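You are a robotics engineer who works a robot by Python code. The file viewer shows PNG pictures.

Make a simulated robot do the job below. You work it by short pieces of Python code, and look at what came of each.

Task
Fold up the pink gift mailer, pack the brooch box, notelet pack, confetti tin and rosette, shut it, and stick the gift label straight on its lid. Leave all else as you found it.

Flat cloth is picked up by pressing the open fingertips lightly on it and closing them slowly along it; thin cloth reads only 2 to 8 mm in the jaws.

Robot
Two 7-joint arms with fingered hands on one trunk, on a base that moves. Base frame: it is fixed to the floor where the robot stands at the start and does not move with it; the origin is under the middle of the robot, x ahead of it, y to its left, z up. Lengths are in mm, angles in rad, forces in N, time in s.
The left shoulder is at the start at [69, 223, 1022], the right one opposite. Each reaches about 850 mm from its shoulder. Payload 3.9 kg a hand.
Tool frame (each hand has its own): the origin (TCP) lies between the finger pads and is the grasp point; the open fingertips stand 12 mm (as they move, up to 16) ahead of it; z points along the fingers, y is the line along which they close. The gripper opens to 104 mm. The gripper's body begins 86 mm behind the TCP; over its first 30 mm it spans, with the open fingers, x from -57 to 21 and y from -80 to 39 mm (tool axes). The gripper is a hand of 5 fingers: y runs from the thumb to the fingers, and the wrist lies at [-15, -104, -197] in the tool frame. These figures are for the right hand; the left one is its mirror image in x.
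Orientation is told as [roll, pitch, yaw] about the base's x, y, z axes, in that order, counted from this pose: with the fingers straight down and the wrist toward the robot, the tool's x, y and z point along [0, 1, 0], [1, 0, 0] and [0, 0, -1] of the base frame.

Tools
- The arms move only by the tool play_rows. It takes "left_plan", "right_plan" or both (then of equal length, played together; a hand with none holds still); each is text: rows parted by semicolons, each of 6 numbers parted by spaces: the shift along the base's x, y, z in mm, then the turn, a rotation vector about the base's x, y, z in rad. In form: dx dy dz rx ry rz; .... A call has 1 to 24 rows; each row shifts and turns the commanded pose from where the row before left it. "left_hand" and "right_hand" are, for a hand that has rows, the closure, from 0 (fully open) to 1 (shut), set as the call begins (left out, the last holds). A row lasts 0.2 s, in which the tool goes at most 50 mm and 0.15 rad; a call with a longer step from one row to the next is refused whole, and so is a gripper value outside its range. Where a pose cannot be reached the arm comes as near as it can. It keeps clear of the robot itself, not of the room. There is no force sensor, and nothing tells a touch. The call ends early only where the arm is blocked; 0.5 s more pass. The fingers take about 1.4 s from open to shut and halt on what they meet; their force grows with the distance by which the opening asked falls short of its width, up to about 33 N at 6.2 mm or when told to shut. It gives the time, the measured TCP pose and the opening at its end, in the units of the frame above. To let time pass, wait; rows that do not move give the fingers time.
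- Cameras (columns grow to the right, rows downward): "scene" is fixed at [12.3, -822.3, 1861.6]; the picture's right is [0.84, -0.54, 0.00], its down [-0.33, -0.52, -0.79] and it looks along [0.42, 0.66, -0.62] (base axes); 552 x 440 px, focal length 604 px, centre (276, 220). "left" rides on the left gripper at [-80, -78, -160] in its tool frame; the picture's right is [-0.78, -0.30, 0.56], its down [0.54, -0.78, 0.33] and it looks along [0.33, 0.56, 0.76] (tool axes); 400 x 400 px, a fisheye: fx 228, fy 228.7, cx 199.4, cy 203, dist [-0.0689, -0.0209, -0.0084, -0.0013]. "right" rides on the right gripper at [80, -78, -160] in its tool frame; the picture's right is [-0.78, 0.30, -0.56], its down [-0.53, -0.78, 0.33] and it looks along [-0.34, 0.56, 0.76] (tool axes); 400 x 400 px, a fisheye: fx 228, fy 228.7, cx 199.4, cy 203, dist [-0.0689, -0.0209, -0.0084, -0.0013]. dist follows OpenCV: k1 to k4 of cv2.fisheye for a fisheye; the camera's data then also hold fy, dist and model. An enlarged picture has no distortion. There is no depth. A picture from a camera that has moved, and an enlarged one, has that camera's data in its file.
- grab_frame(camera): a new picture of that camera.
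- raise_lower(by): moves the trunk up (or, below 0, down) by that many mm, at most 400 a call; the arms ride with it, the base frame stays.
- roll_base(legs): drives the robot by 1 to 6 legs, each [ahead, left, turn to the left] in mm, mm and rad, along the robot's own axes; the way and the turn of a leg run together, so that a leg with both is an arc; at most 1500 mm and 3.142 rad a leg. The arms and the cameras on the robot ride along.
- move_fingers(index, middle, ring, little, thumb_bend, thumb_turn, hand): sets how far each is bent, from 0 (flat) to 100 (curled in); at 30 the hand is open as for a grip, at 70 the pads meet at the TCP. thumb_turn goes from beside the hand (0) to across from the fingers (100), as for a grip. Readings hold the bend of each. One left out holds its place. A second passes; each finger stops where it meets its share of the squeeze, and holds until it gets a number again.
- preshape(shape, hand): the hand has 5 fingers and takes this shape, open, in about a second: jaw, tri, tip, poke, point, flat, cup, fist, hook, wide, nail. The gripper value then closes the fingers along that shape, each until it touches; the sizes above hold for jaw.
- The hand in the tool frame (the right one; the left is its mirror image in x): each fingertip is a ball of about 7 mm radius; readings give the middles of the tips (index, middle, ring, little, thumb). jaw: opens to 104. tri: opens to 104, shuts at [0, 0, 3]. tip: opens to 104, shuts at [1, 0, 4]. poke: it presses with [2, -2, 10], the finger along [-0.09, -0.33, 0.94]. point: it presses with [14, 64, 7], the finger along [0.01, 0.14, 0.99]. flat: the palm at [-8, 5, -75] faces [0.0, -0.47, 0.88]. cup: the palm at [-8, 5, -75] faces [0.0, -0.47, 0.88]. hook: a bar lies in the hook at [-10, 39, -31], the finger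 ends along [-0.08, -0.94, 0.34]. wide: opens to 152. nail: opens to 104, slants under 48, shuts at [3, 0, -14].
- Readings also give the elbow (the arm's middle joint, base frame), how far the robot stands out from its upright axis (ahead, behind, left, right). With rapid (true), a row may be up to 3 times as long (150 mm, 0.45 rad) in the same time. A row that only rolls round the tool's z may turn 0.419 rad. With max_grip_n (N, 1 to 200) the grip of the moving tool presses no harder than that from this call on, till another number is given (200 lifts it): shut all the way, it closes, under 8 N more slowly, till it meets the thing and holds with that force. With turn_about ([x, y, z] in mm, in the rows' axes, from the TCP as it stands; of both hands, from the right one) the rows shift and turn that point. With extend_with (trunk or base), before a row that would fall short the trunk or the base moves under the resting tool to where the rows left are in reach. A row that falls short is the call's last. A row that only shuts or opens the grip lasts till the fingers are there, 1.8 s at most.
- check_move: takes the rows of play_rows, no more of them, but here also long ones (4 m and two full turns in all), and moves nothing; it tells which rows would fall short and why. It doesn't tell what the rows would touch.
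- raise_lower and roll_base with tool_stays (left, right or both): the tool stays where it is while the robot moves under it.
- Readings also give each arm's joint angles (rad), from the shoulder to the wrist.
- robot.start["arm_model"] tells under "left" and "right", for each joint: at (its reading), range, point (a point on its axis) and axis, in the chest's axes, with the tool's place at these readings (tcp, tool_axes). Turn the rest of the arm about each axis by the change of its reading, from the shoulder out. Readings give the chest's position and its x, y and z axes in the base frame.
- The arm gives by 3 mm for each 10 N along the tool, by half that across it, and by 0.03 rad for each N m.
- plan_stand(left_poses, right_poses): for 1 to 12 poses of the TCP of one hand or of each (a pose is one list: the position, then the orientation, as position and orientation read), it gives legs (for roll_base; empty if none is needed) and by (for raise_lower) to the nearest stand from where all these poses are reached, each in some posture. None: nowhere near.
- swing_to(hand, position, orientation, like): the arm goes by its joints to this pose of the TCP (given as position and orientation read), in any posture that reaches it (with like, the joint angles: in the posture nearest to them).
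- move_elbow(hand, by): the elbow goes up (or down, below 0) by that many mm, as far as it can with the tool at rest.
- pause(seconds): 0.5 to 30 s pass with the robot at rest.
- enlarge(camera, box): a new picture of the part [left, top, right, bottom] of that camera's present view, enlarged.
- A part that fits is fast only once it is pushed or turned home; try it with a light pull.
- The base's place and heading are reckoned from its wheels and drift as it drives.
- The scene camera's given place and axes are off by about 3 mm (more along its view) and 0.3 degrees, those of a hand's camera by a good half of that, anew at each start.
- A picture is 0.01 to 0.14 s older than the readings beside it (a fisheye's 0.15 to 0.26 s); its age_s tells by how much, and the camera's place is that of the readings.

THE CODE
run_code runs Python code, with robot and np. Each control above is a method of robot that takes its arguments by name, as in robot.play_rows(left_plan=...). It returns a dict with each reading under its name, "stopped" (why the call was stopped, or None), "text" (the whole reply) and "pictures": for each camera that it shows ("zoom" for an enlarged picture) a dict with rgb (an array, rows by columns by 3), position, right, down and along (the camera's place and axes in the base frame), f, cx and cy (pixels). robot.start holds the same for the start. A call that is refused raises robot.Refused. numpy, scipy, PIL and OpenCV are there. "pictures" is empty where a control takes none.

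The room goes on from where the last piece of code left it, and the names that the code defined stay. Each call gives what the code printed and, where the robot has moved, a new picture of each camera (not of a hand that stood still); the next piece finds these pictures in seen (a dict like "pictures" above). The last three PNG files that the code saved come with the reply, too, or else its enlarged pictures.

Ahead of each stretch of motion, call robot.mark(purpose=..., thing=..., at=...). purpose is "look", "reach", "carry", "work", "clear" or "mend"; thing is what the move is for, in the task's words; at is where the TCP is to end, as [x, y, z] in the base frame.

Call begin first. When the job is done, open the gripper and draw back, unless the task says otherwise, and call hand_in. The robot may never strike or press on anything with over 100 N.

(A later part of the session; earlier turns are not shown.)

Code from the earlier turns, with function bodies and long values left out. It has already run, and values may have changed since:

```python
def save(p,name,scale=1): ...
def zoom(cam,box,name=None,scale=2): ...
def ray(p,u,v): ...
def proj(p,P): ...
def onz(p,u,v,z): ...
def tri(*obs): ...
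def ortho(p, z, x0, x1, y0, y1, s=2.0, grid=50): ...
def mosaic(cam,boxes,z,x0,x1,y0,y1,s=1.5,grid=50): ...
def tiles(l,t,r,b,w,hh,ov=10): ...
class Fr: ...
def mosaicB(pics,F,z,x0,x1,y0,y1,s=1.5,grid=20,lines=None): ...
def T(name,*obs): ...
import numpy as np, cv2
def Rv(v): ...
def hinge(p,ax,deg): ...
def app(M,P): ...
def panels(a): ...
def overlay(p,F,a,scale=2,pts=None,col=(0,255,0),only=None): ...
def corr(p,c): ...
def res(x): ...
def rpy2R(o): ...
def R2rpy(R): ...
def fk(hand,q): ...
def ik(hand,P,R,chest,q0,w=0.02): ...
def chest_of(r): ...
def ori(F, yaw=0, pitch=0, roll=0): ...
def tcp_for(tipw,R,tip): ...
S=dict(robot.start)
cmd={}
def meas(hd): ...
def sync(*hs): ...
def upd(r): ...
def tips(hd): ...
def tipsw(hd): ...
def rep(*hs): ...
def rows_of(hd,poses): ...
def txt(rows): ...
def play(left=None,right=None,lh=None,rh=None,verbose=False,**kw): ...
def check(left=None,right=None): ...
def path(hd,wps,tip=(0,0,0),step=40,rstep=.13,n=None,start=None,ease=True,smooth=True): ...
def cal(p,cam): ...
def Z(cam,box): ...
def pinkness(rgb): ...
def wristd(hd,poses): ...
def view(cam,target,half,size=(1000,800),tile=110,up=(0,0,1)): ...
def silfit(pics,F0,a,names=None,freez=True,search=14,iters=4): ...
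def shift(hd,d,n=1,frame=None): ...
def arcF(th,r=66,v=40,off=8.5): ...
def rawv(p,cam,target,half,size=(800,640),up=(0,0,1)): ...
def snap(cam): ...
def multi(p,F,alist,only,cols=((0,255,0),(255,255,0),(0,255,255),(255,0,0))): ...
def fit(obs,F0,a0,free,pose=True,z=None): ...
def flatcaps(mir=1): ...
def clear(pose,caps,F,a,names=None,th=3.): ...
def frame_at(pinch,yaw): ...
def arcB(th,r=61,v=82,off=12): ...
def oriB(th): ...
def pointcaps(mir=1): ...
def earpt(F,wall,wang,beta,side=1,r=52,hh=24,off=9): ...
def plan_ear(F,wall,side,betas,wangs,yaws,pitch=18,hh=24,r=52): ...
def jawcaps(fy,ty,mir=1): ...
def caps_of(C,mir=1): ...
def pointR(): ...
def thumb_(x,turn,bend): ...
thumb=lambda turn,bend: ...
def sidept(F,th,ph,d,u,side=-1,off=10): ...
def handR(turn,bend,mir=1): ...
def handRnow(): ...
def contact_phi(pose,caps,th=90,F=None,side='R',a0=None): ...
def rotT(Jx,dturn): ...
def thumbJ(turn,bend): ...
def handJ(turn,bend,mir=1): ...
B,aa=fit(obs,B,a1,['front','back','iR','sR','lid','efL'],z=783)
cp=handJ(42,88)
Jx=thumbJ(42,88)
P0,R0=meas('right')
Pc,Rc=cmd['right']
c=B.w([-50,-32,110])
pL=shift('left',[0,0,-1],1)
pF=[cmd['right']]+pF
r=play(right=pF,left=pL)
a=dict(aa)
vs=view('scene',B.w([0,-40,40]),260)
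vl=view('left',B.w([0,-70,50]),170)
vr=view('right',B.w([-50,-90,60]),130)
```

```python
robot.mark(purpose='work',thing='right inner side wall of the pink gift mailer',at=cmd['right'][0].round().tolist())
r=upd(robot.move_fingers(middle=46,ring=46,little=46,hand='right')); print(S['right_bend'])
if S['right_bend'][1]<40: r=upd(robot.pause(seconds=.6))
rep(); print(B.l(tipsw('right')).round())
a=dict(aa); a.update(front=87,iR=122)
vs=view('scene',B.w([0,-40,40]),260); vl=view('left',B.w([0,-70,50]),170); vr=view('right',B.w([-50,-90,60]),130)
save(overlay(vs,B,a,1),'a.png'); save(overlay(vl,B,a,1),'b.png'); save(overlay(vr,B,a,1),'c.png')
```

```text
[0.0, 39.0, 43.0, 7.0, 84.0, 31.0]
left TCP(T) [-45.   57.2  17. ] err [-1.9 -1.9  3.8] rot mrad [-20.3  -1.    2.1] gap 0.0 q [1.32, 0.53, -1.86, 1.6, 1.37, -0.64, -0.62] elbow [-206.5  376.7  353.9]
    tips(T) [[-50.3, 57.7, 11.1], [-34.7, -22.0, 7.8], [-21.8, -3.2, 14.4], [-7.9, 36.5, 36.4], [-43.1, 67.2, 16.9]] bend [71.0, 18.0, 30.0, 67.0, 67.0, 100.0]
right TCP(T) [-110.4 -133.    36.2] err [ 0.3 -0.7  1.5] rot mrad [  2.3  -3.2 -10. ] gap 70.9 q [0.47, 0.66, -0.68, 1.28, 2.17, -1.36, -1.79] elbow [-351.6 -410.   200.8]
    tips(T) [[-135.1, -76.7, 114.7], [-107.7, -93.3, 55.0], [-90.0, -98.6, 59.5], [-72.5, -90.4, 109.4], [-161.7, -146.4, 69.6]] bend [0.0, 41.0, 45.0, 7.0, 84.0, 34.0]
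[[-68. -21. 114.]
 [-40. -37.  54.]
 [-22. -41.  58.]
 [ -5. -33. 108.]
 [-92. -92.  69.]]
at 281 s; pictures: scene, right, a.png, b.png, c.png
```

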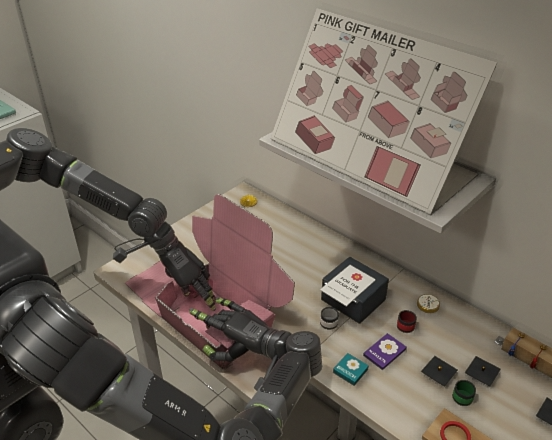

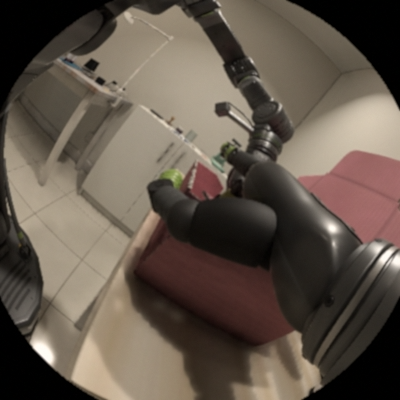

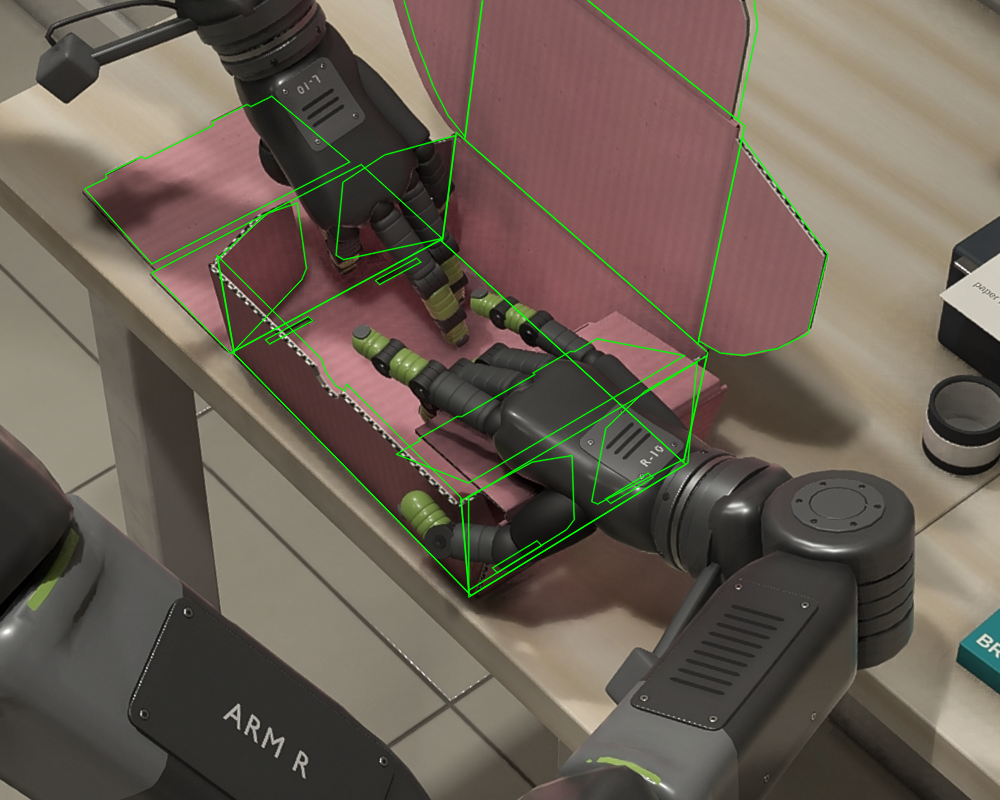

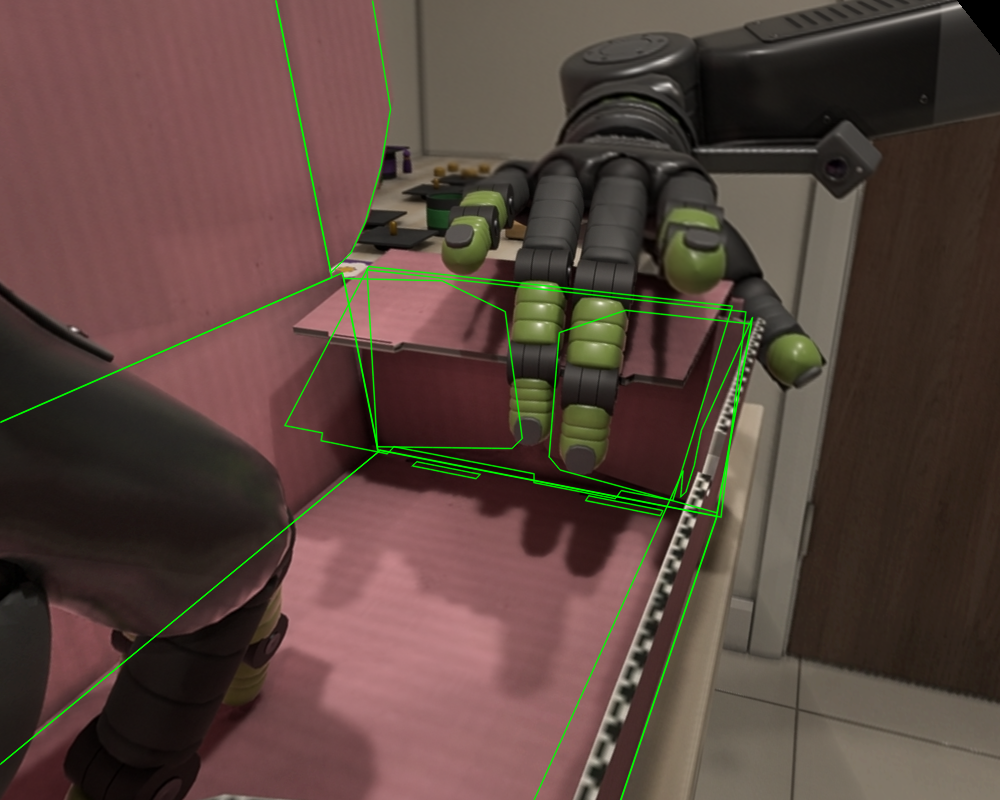

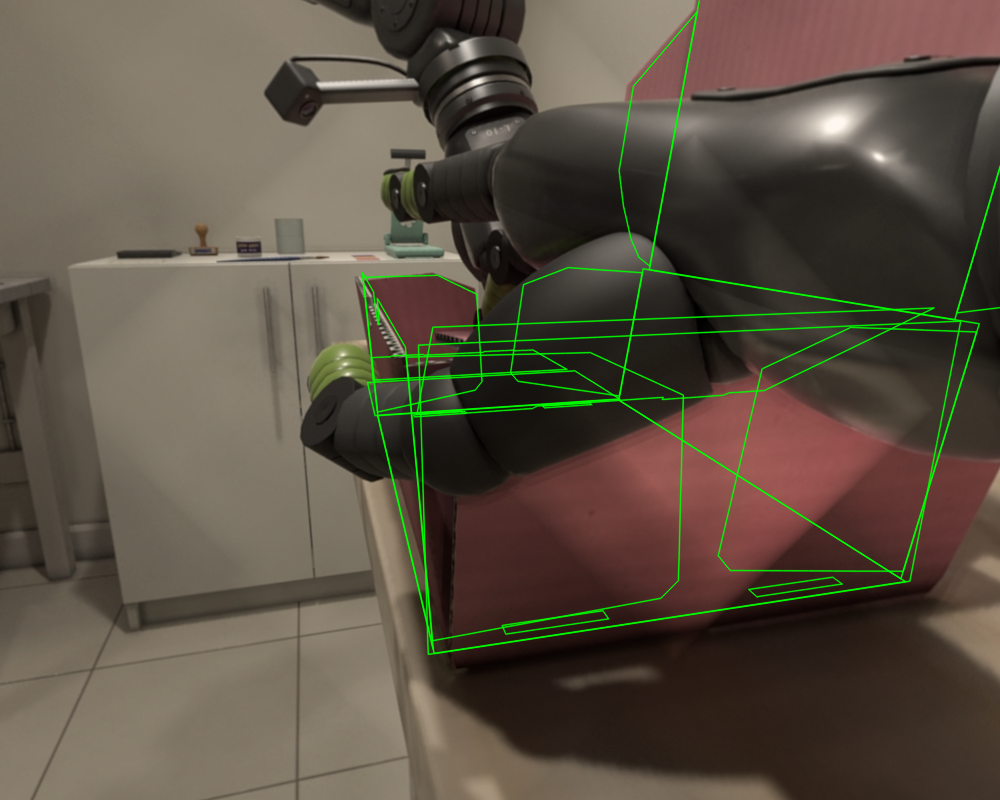

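```python
IPt=thumbJ(42,88)[2]; Pc,Rc=cmd['right']; ip=Pc+Rc@IPt; print(B.l(ip))
R1=ori(B,98,pitch=-6)
pG=path('right',[(ip+B.R@[0,0,-1],R1)],tip=IPt,rstep=.11)
a=dict(aa); a.update(front=86,sR=80,iR=115)
print(len(pG),B.l(pG[-1][0]),clear(pG[-1],handJ(42,88),B,a,['front','sR','iR','wR','lid','base']))
rc=check(right=pG)
r=upd(robot.move_fingers(middle=4,ring=4,little=4,hand='right')); print(S['right_bend'])
if S['right_bend'][1]>20: r=upd(robot.pause(seconds=.5)); print(S['right_bend'])
r=play(right=pG)
rep(); print(B.l(tipsw('right')).round())
vs=view('scene',B.w([0,-40,40]),260); vl=view('left',B.w([0,-70,50]),170); vr=view('right',B.w([-50,-90,60]),130)
save(overlay(vs,B,a,1),'a.png'); save(overlay(vl,B,a,1),'b.png'); save(overlay(vr,B,a,1),'c.png')
```

```text
[ -87.6 -105.3   64.2]
7 [ -38.4 -100.6   25.1] {'base': (46, 3), 'front': (-2, 1), 'lid': (68, 5), 'wR': (66, 7), 'sR': (-7, 1), 'iR': (-2, 1), 'table': 50}
every row is in reach
right fingertips at the last pose, as now bent (base frame): [[347.0, 46.0, 842.0], [386.0, 6.0, 803.0], [403.0, 8.0, 809.0], [412.0, 44.0, 848.0], [339.0, -40.0, 841.0]]
[0.0, 5.0, 6.0, 5.0, 100.0, 12.0]
left TCP(T) [-44.9  57.1  16.9] err [-1.8 -2.   3.7] rot mrad [-19.4  -3.    1.8] gap 0.0 q [1.32, 0.53, -1.86, 1.6, 1.37, -0.64, -0.62] elbow [-203.9  373.7  351.3]
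    tips(T) [[-50.2, 57.5, 11.0], [-33.5, -23.9, 7.6], [-21.8, -3.4, 14.3], [-7.9, 36.4, 36.4], [-43.1, 67.1, 16.9]] bend [71.0, 18.0, 30.0, 67.0, 67.0, 100.0]
right TCP(T) [-108.1 -157.9   29.8] err [ 0.4 -0.9  3.7] rot mrad [10.9 -5.9 -3.7] gap 49.9 q [0.64, 0.81, -0.91, 1.64, 1.66, -1.15, -1.21] elbow [-335.5 -444.7  247. ]
    tips(T) [[-128.6, -66.4, 65.4], [-109.4, -61.6, 49.4], [-85.7, -65.1, 58.6], [-62.3, -85.1, 72.2], [-150.5, -126.7, 80.9]] bend [0.0, 5.0, 4.0, 5.0, 100.0, 4.0]
[[-62. -11.  64.]
 [-43.  -5.  48.]
 [-20.  -8.  58.]
 [  5. -27.  71.]
 [-82. -72.  80.]]
at 284 s; pictures: scene, right, a.png, b.png, c.png
```

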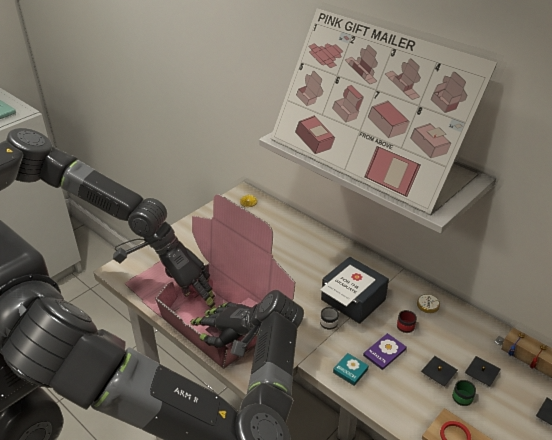

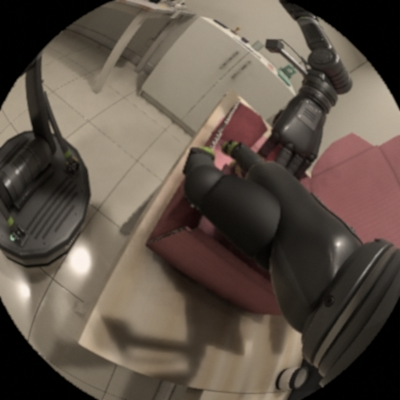

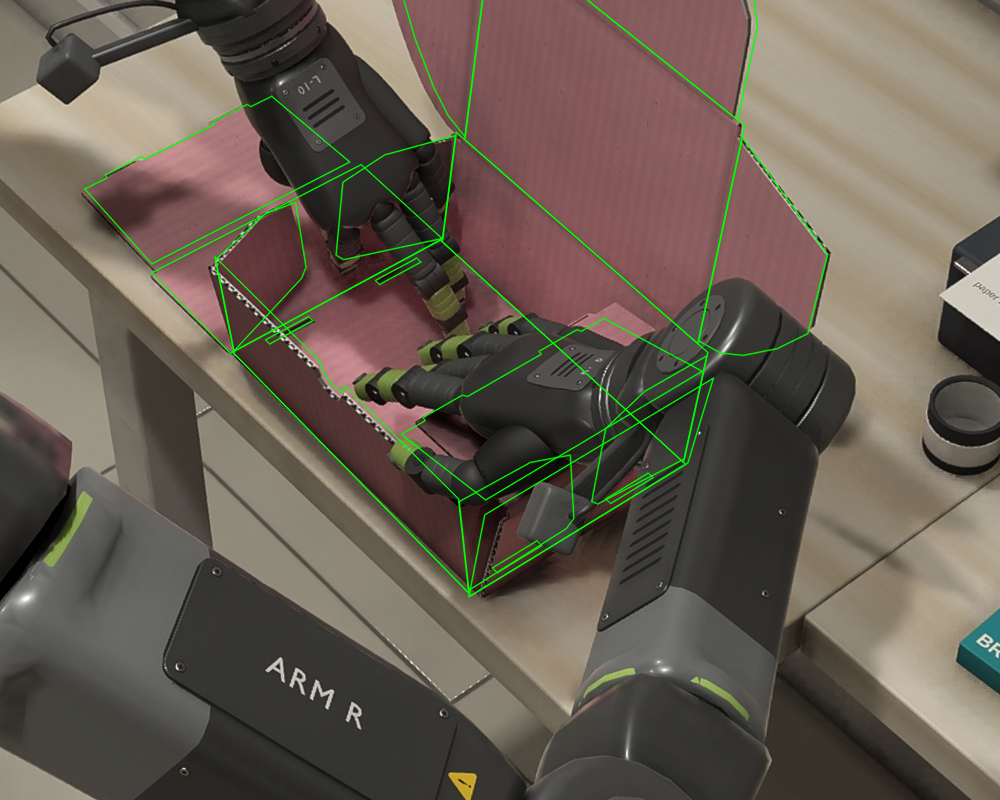

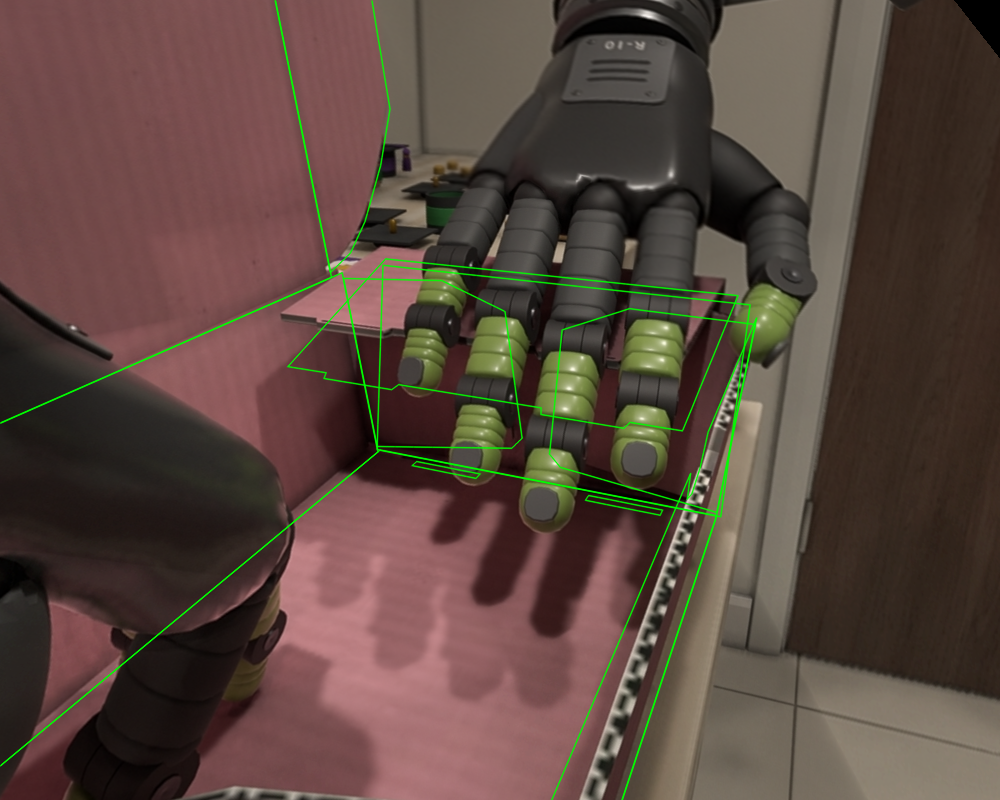

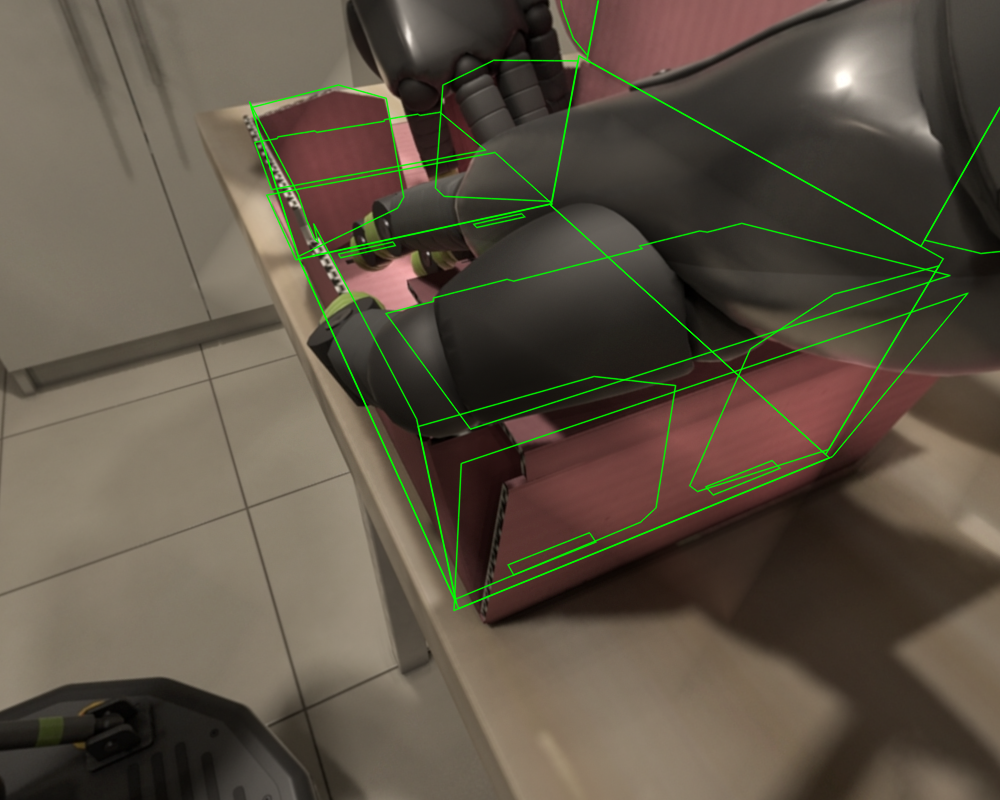

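```python
for nmj,o in dict(ftip=[(vr,408,285),(vs,418,428)],rtip=[(vl,283,317),(vs,613,303)],otop=[(vr,505,487),(vs,505,517)],crease=[(vl,722,280),(vr,520,445)]).items():
    X,e=tri(*o); print(nmj,B.l(X),e)
tl=view('left',B.w([-60,-110,70]),60); tr=view('right',B.w([-68,-118,70]),50); ts=view('scene',B.w([-68,-110,60]),70)
save(tl,'a.png'); save(tr,'b.png'); save(ts,'c.png')
```

```text
ftip [-62.9 -55.8  77.2] [1.5, 1.5]
rtip [ 68.4 -48.2  77. ] [1.0, 1.0]
otop [ -67.3 -130.4   78.8] [0.9, 0.9]
crease [ -62.3 -126.7   83.9] [0.3, 0.3]
at 284 s; pictures: a.png, b.png, c.png
```

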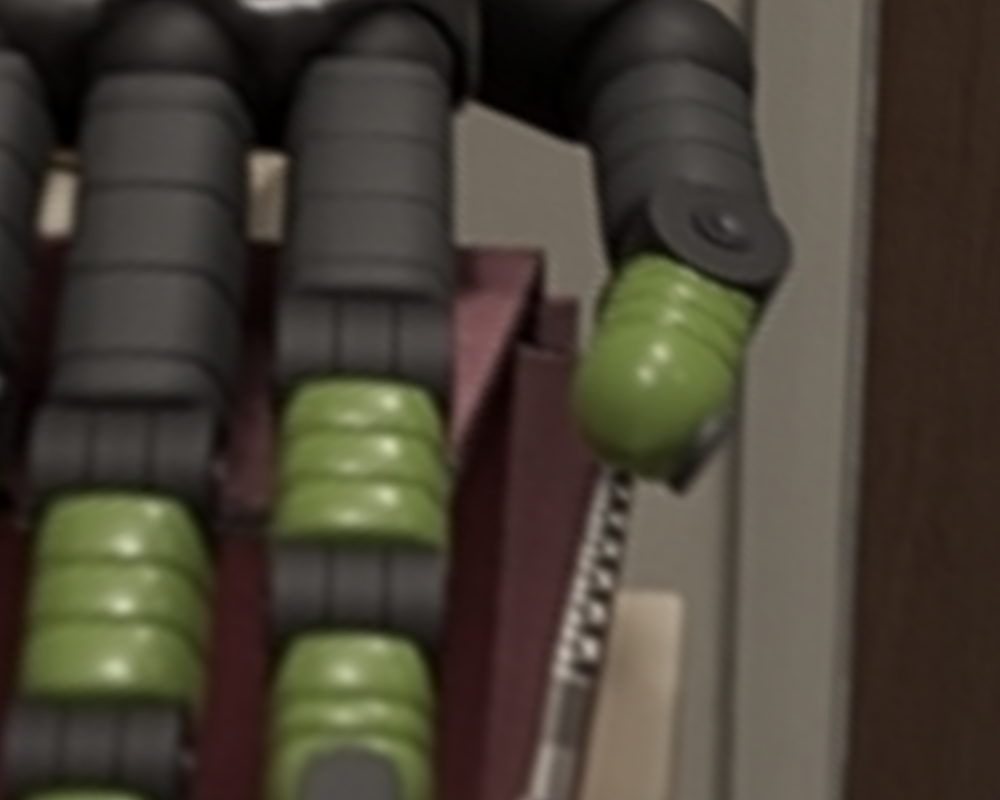

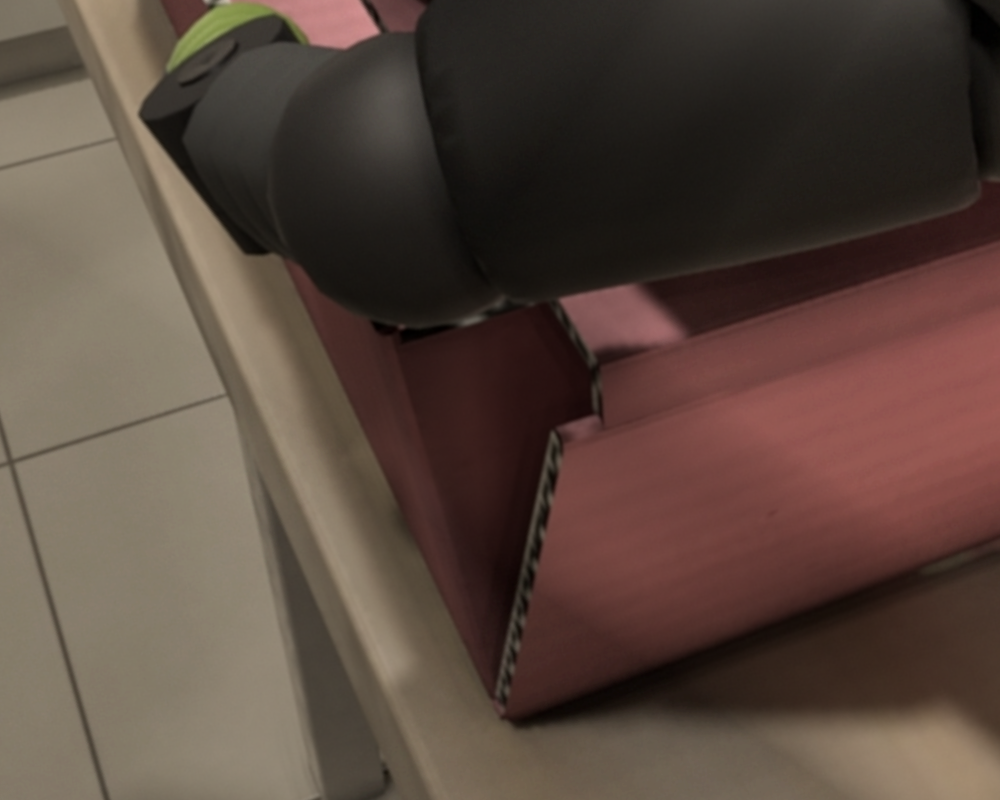

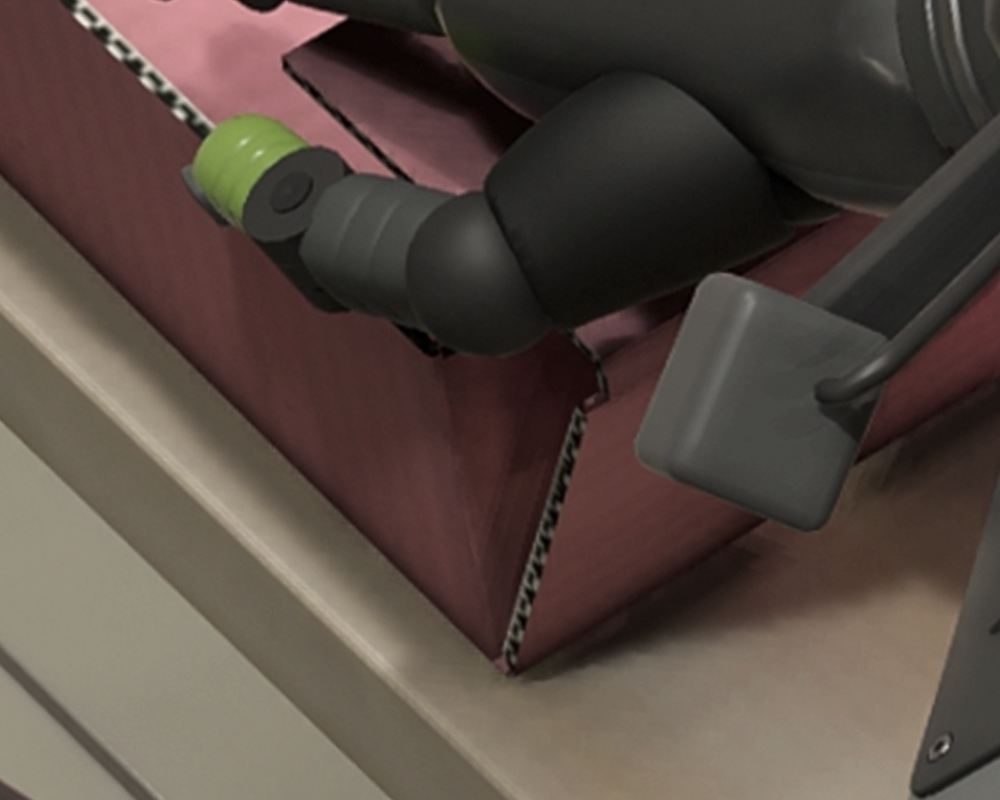

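```python
r=upd(robot.move_fingers(thumb_bend=28,thumb_turn=45,hand='right')); print(S['right_bend'],tips('right')[4])
r=upd(robot.move_fingers(thumb_bend=28,thumb_turn=100,hand='right')); print(S['right_bend'],tips('right')[4])
rep(); print(B.l(tipsw('right')).round())
a=dict(aa); a.update(front=80,sR=74,iR=112)
vs=view('scene',B.w([0,-40,40]),260); vl=view('left',B.w([0,-70,50]),170); vr=view('right',B.w([-40,-100,60]),130)
save(overlay(vs,B,a,1),'a.png'); save(overlay(vl,B,a,1),'b.png'); save(overlay(vr,B,a,1),'c.png')
```

```text
[0.0, 7.0, 4.0, 5.0, 36.0, 23.0] [ 96.3 -41.6 -50.4]
[0.0, 8.0, 4.0, 6.0, 30.0, 74.0] [ 37.8 -63.   -5.3]
left TCP(T) [-47.1  56.8  17. ] err [-4.  -2.3  3.8] rot mrad [-17.1   1.8  -2.3] gap 0.0 q [1.32, 0.53, -1.86, 1.6, 1.37, -0.64, -0.62] elbow [-201.1  374.   352.7]
    tips(T) [[-52.4, 57.3, 11.2], [-36.0, -23.9, 8.6], [-24.2, -3.7, 14.1], [-10.1, 35.9, 36.2], [-45.2, 66.9, 17.0]] bend [71.0, 17.0, 30.0, 67.0, 67.0, 100.0]
right TCP(T) [-107.4 -155.3   29.3] err [1.1 1.7 3.2] rot mrad [ 3.2 -9.7 -4.9] gap 146.9 q [0.64, 0.8, -0.91, 1.64, 1.65, -1.14, -1.2] elbow [-333.1 -442.4  245.2]
    tips(T) [[-128.7, -63.9, 63.2], [-106.5, -64.4, 43.3], [-85.0, -62.3, 57.4], [-61.7, -82.2, 71.3], [-139.3, -221.7, 27.5]] bend [0.0, 8.0, 4.0, 6.0, 30.0, 74.0]
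[[ -62.   -8.   62.]
 [ -40.   -8.   42.]
 [ -19.   -5.   56.]
 [   5.  -24.   70.]
 [ -66. -167.   26.]]
at 286 s; pictures: scene, right, a.png, b.png, c.png
```

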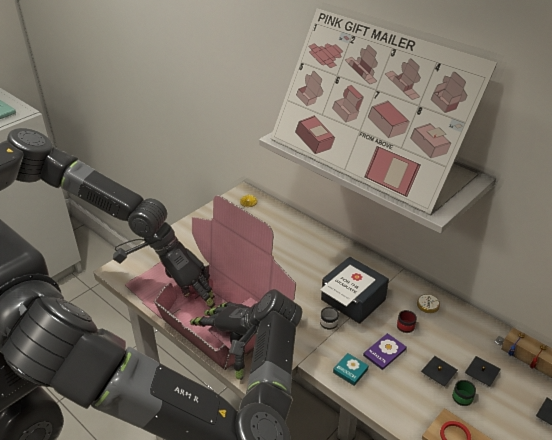

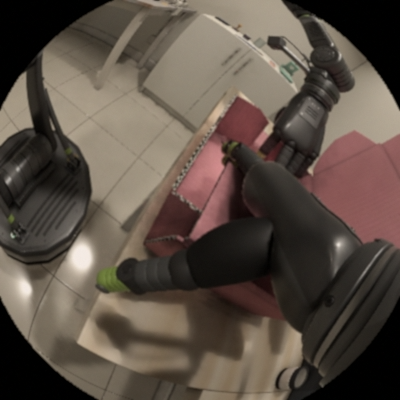

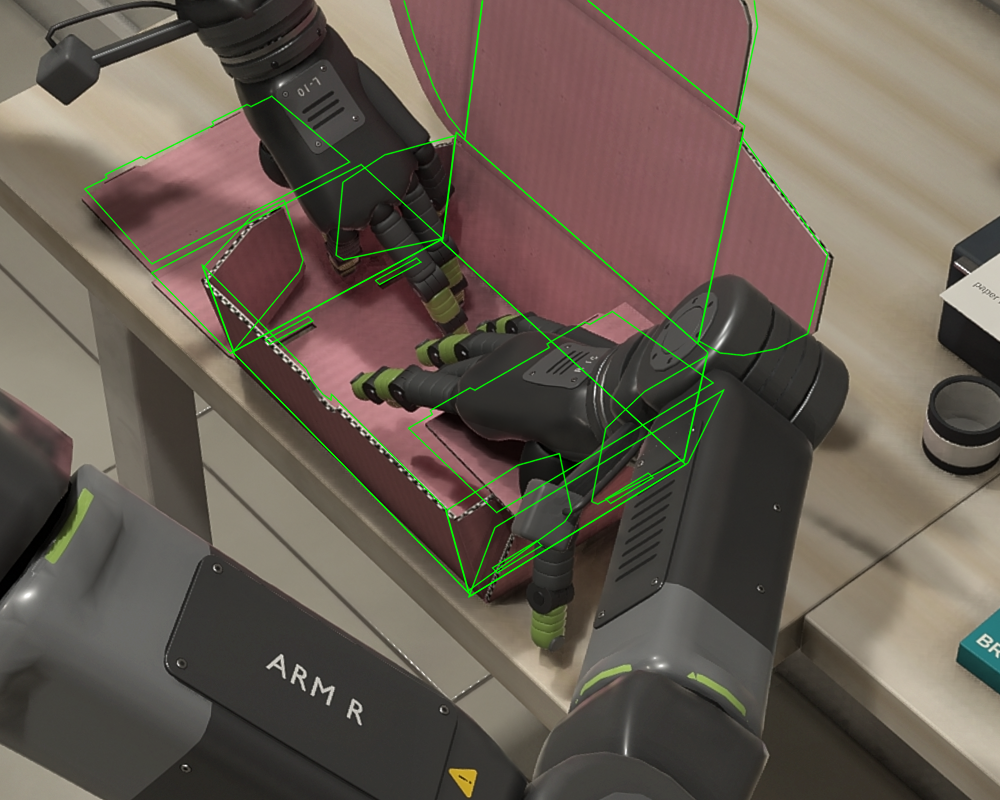

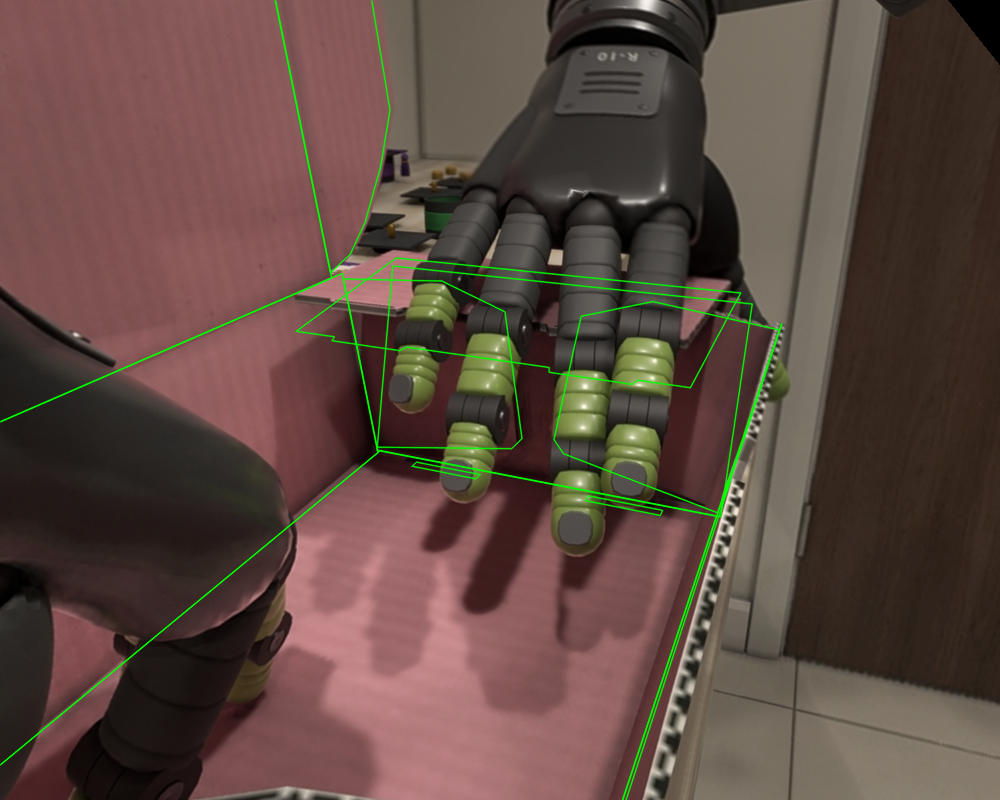

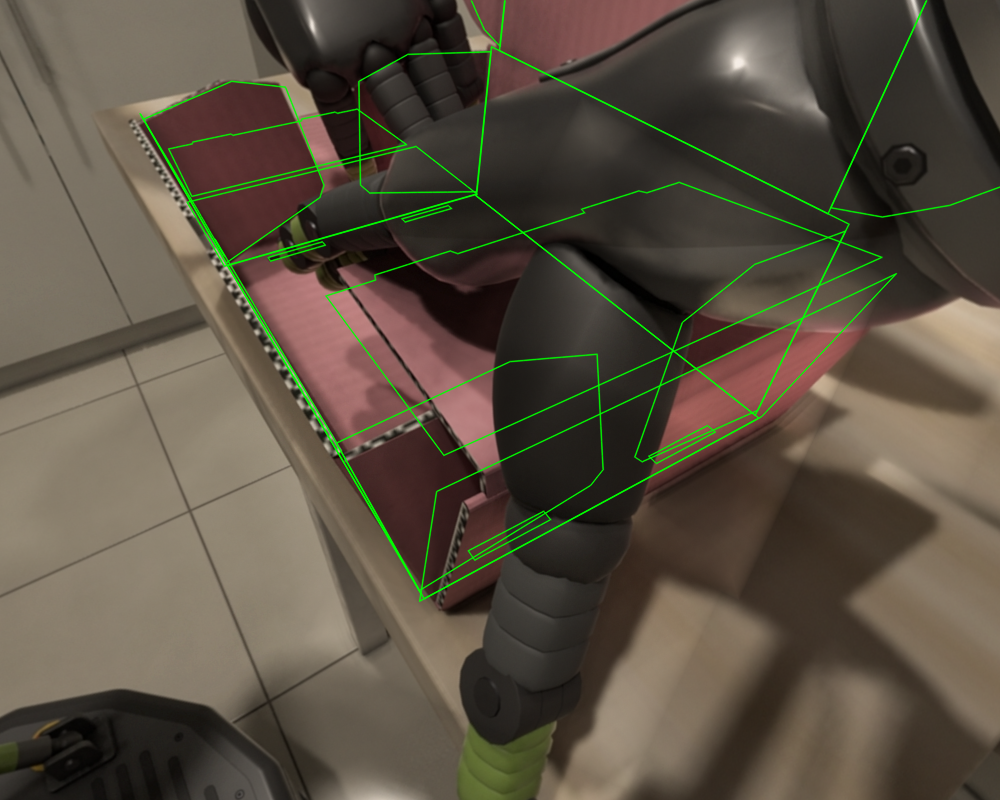

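```python
obs=[(vs,(83,201),'iL',11),(vs,(206,278),'front',2),(vs,(457,517),'front',8),(vs,(627,304),'iR',2),(vs,(426,422),'iR',11),(vs,(741,127),'lid',3),(vs,(487,598),'base',0),(vs,(832,257),'wR',5),(vs,(514,535),'sR',3),
(vr,(136,121),'front',2),(vr,(340,456),'front',8),(vr,(439,604),'base',0),(vr,(465,503),'sR',3),(vr,(340,276),'iR',11),
(vl,(779,326),'front',8),(vl,(296,297),'iR',2),(vl,(682,343),'iR',11)]
a1=dict(aa); a1.update(front=77,sR=70,iR=110)
B,aa=fit(obs,B,a1,['front','back','iR','sR','lid'],z=783)
print(B.l(tipsw('right')).round(), B.l(tipsw('left')).round())
tl=view('left',B.w([0,-110,60]),90); tr=view('right',B.w([-55,-118,70]),55)
save(overlay(vs,B,aa,1),'a.png'); save(tl,'b.png'); save(tr,'c.png')
```

```text
fit T [-64.  -62.9   1. ] yaw -1.21 {'front': 77.5, 'back': 81.2, 'ebL': 78.3, 'efL': 72.4, 'lid': 4.1, 'efR': 88.0, 'ebR': 88.0, 'sR': 72.1, 'iR': 106.3} res mm [2.6 2.  1.2 1.8 1.5 1.6 1.  0.6 0.4 0.9 2.  2.6 3.7 0.7 2.5 0.3 1.5]
[[ -65.   -2.   62.]
 [ -43.   -2.   42.]
 [ -21.    0.   56.]
 [   3.  -19.   70.]
 [ -72. -160.   26.]] [[  9. 120.  10.]
 [ 27.  40.   8.]
 [ 39.  60.  13.]
 [ 52. 100.  35.]
 [ 16. 130.  16.]]
at 286 s; pictures: a.png, b.png, c.png
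```

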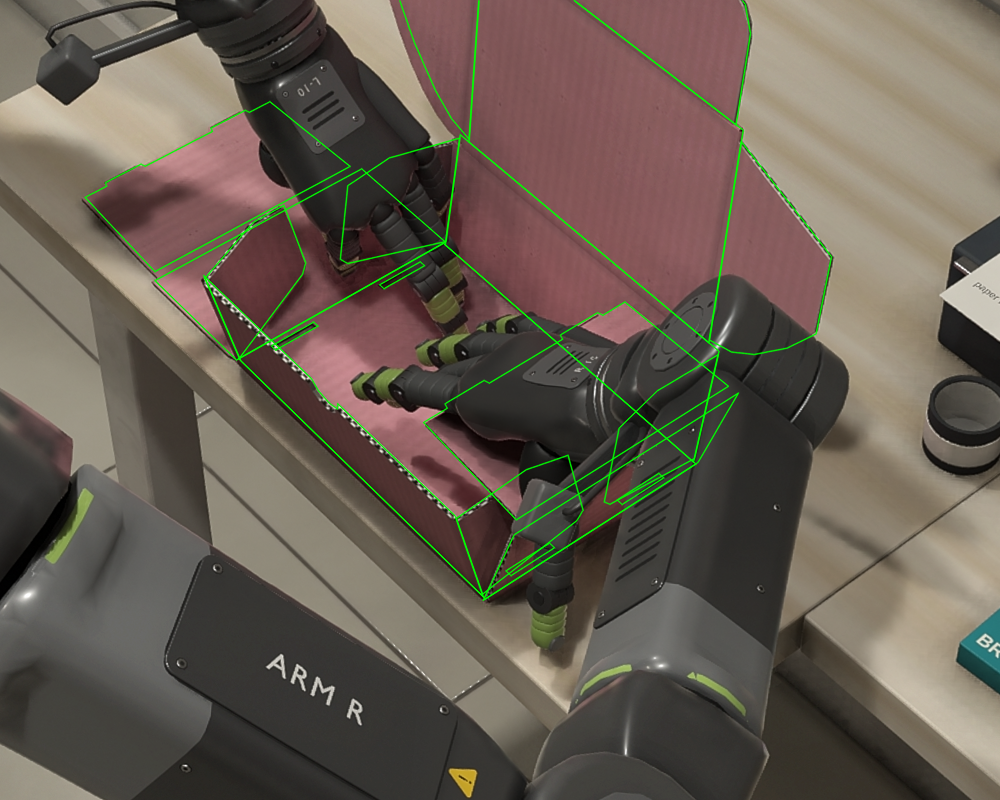

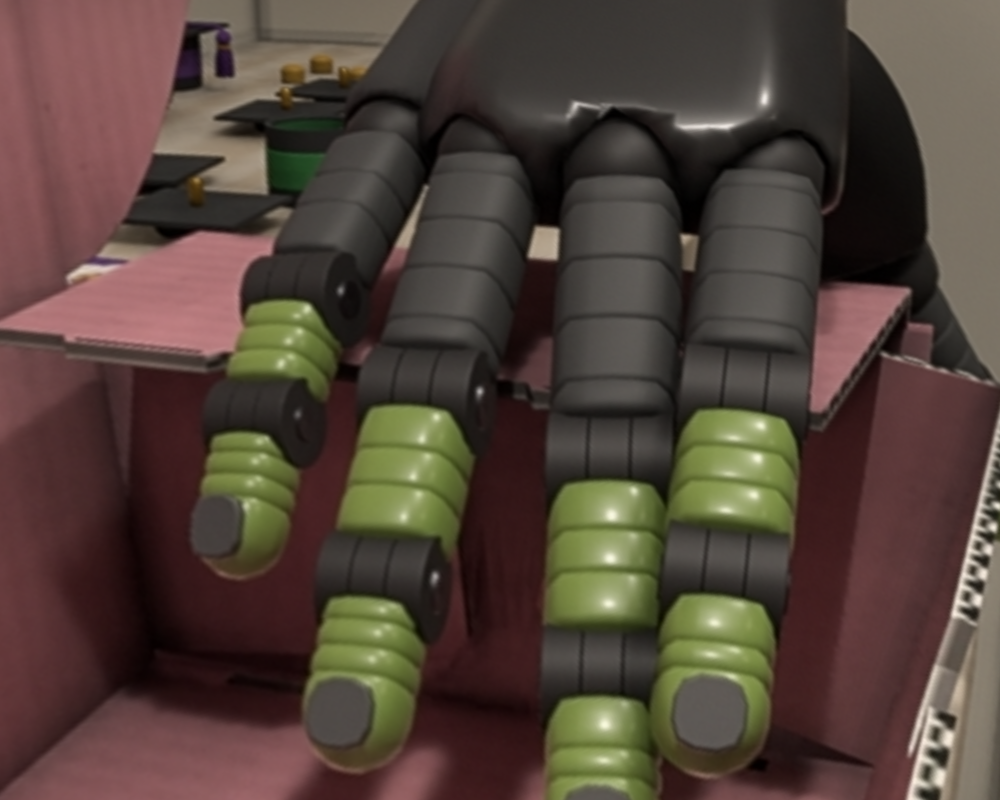

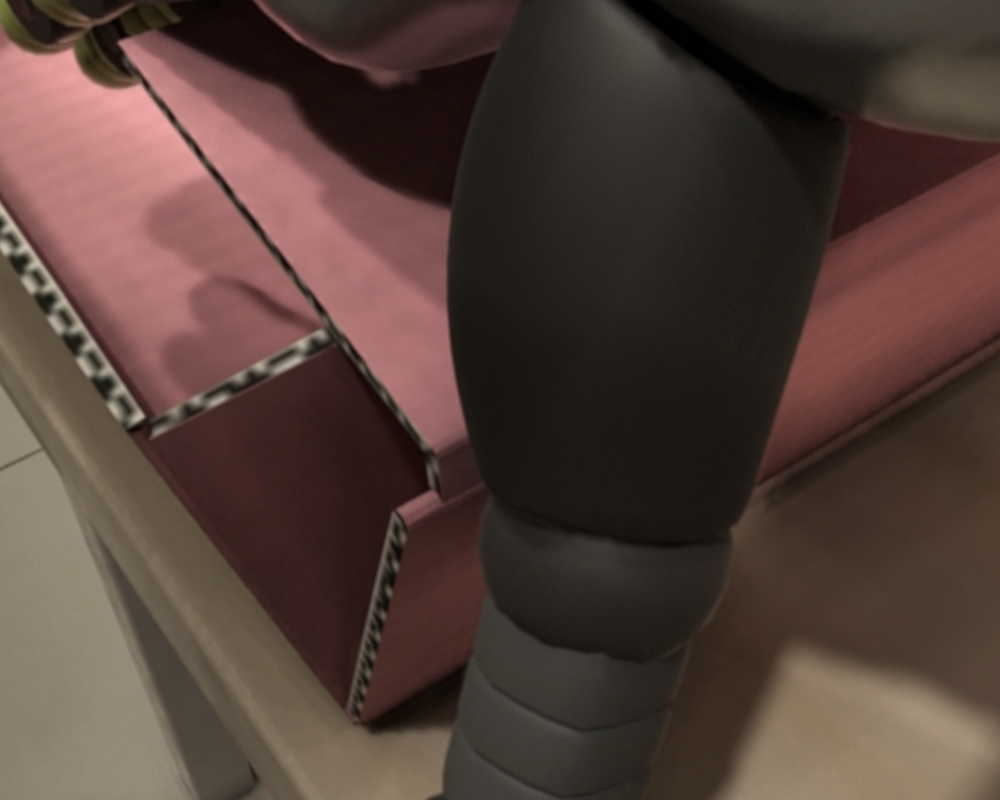

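```python
print(B.l(cmd['right'][0]))
pH=path('right',[(B.w([-38,-103,23]),ori(B,93,pitch=-3))],n=3)
r=play(right=pH); print(S['right_bend'])
r=upd(robot.move_fingers(thumb_bend=67,thumb_turn=100,hand='right')); print(S['right_bend'],tips('right')[4])
if S['right_bend'][4]<60: r=upd(robot.pause(seconds=.5))
rep(); print(B.l(tipsw('right')).round())
a=dict(aa); a.update(front=80,sR=88,iR=115)
vs=view('scene',B.w([0,-40,40]),260); vl=view('left',B.w([0,-70,50]),170); vr=view('right',B.w([-40,-100,60]),130)
save(overlay(vs,B,a,1),'a.png'); save(overlay(vl,B,a,1),'b.png'); save(overlay(vr,B,a,1),'c.png')
```

```text
[-42.5 -95.   25.1]
[1.0, 7.0, 4.0, 6.0, 30.0, 99.0]
[0.0, 5.0, 3.0, 2.0, 32.0, 99.0] [ 11.6 -54.1   2.1]
left TCP(T) [-47.4  56.6  17. ] err [-4.3 -2.5  3.8] rot mrad [-17.1   1.8  -2.3] gap 0.0 q [1.32, 0.53, -1.86, 1.6, 1.37, -0.64, -0.62] elbow [-201.1  374.   352.7]
    tips(T) [[-52.7, 57.1, 11.2], [-36.4, -24.1, 8.6], [-24.5, -3.9, 14.1], [-10.4, 35.7, 36.2], [-44.7, 66.5, 17.4]] bend [71.0, 17.0, 30.0, 67.0, 67.0, 100.0]
right TCP(T) [-103.7 -164.9   27.8] err [0.4 0.2 3.8] rot mrad [  5.  -11.8  -0.8] gap 137.2 q [0.64, 0.83, -0.92, 1.66, 1.59, -1.12, -1.12] elbow [-337.4 -449.1  251.5]
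    tips(T) [[-119.8, -69.8, 57.8], [-97.9, -66.1, 45.9], [-76.1, -73.4, 51.7], [-53.6, -90.5, 66.5], [-106.7, -218.3, 22.1]] bend [0.0, 5.0, 4.0, 2.0, 32.0, 100.0]
[[ -56.   -8.   57.]
 [ -34.   -4.   45.]
 [ -12.  -11.   51.]
 [  11.  -27.   66.]
 [ -39. -156.   21.]]
at 290 s; pictures: scene, right, a.png, b.png, c.png
```

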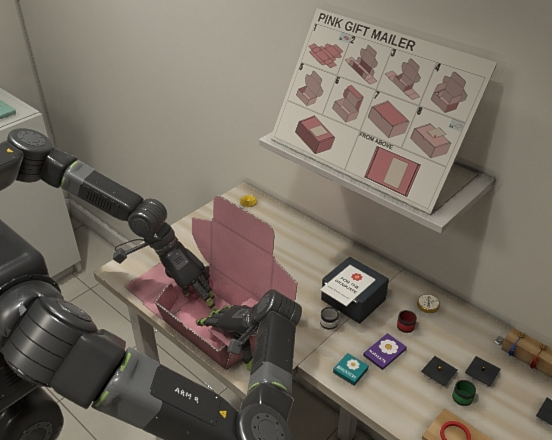

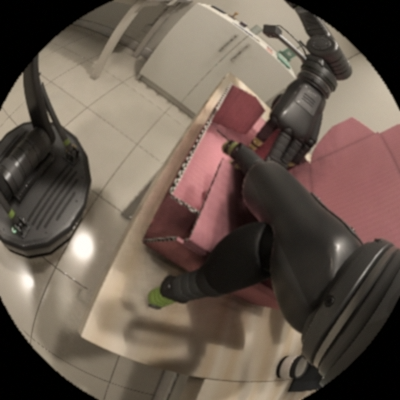

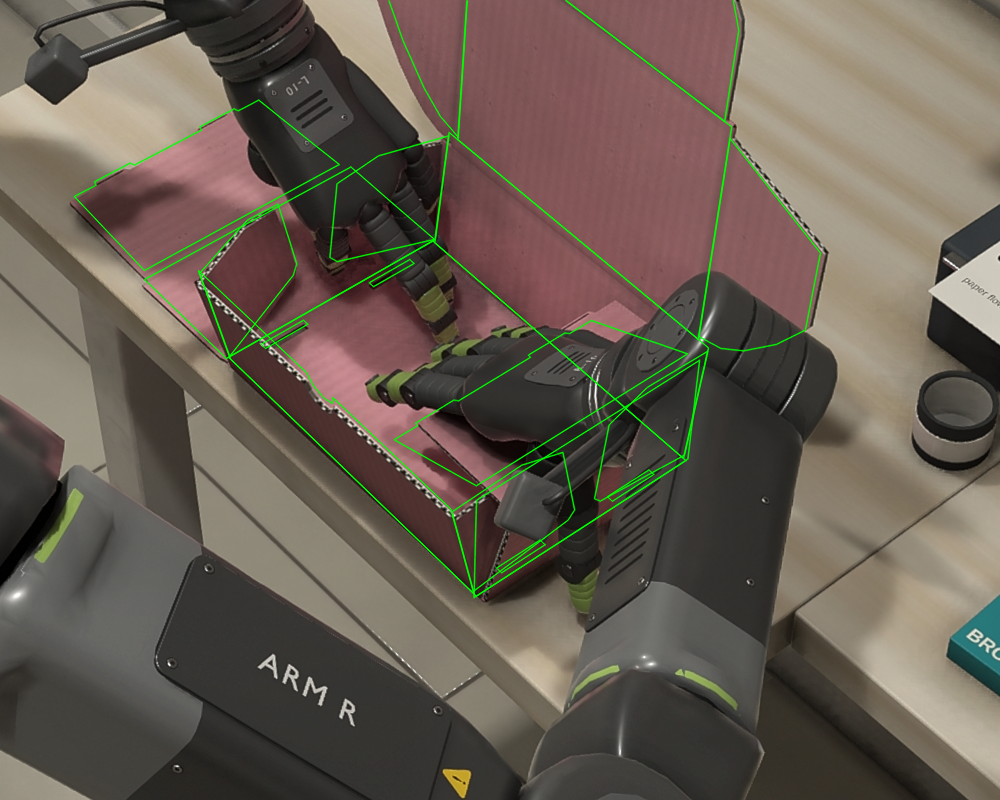

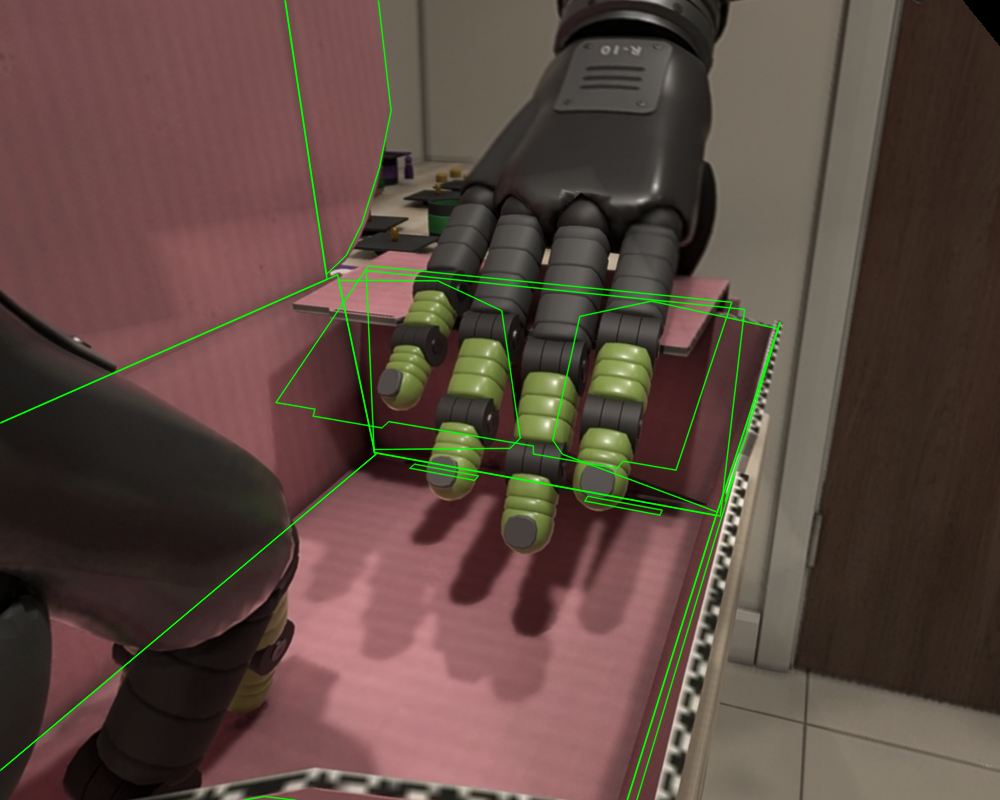

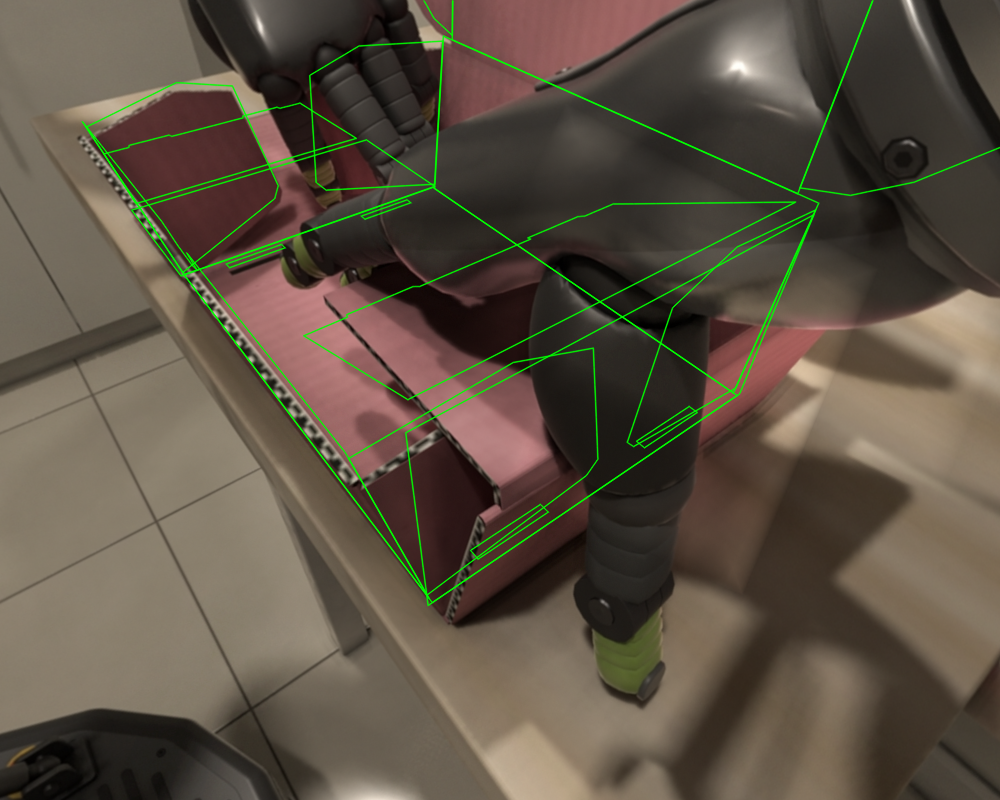

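```python
P,R=meas('right'); tw=P+R@np.array([-5,-5,-80.])
ts=view('scene',tw,110); tl=view('left',tw,90); tr=view('right',tw,95)
sv=np.array([0,.883,.469]); nv=np.array([0,-.469,.883])
hs=lambda x,s,n: np.array([x,0,0])+s*sv+n*nv
pts=[P+R@q for q in [np.array([x,33,-71.]) for x in (11,-11,-33)]+[hs(22,s,-68) for s in (-10,-30,-50)]]
for v,n in ((ts,'a.png'),(tl,'b.png'),(tr,'c.png')): save(overlay(v,B,aa,1,pts=pts,only=['x']),n)
```

```text
at 290 s; pictures: a.png, b.png, c.png
```

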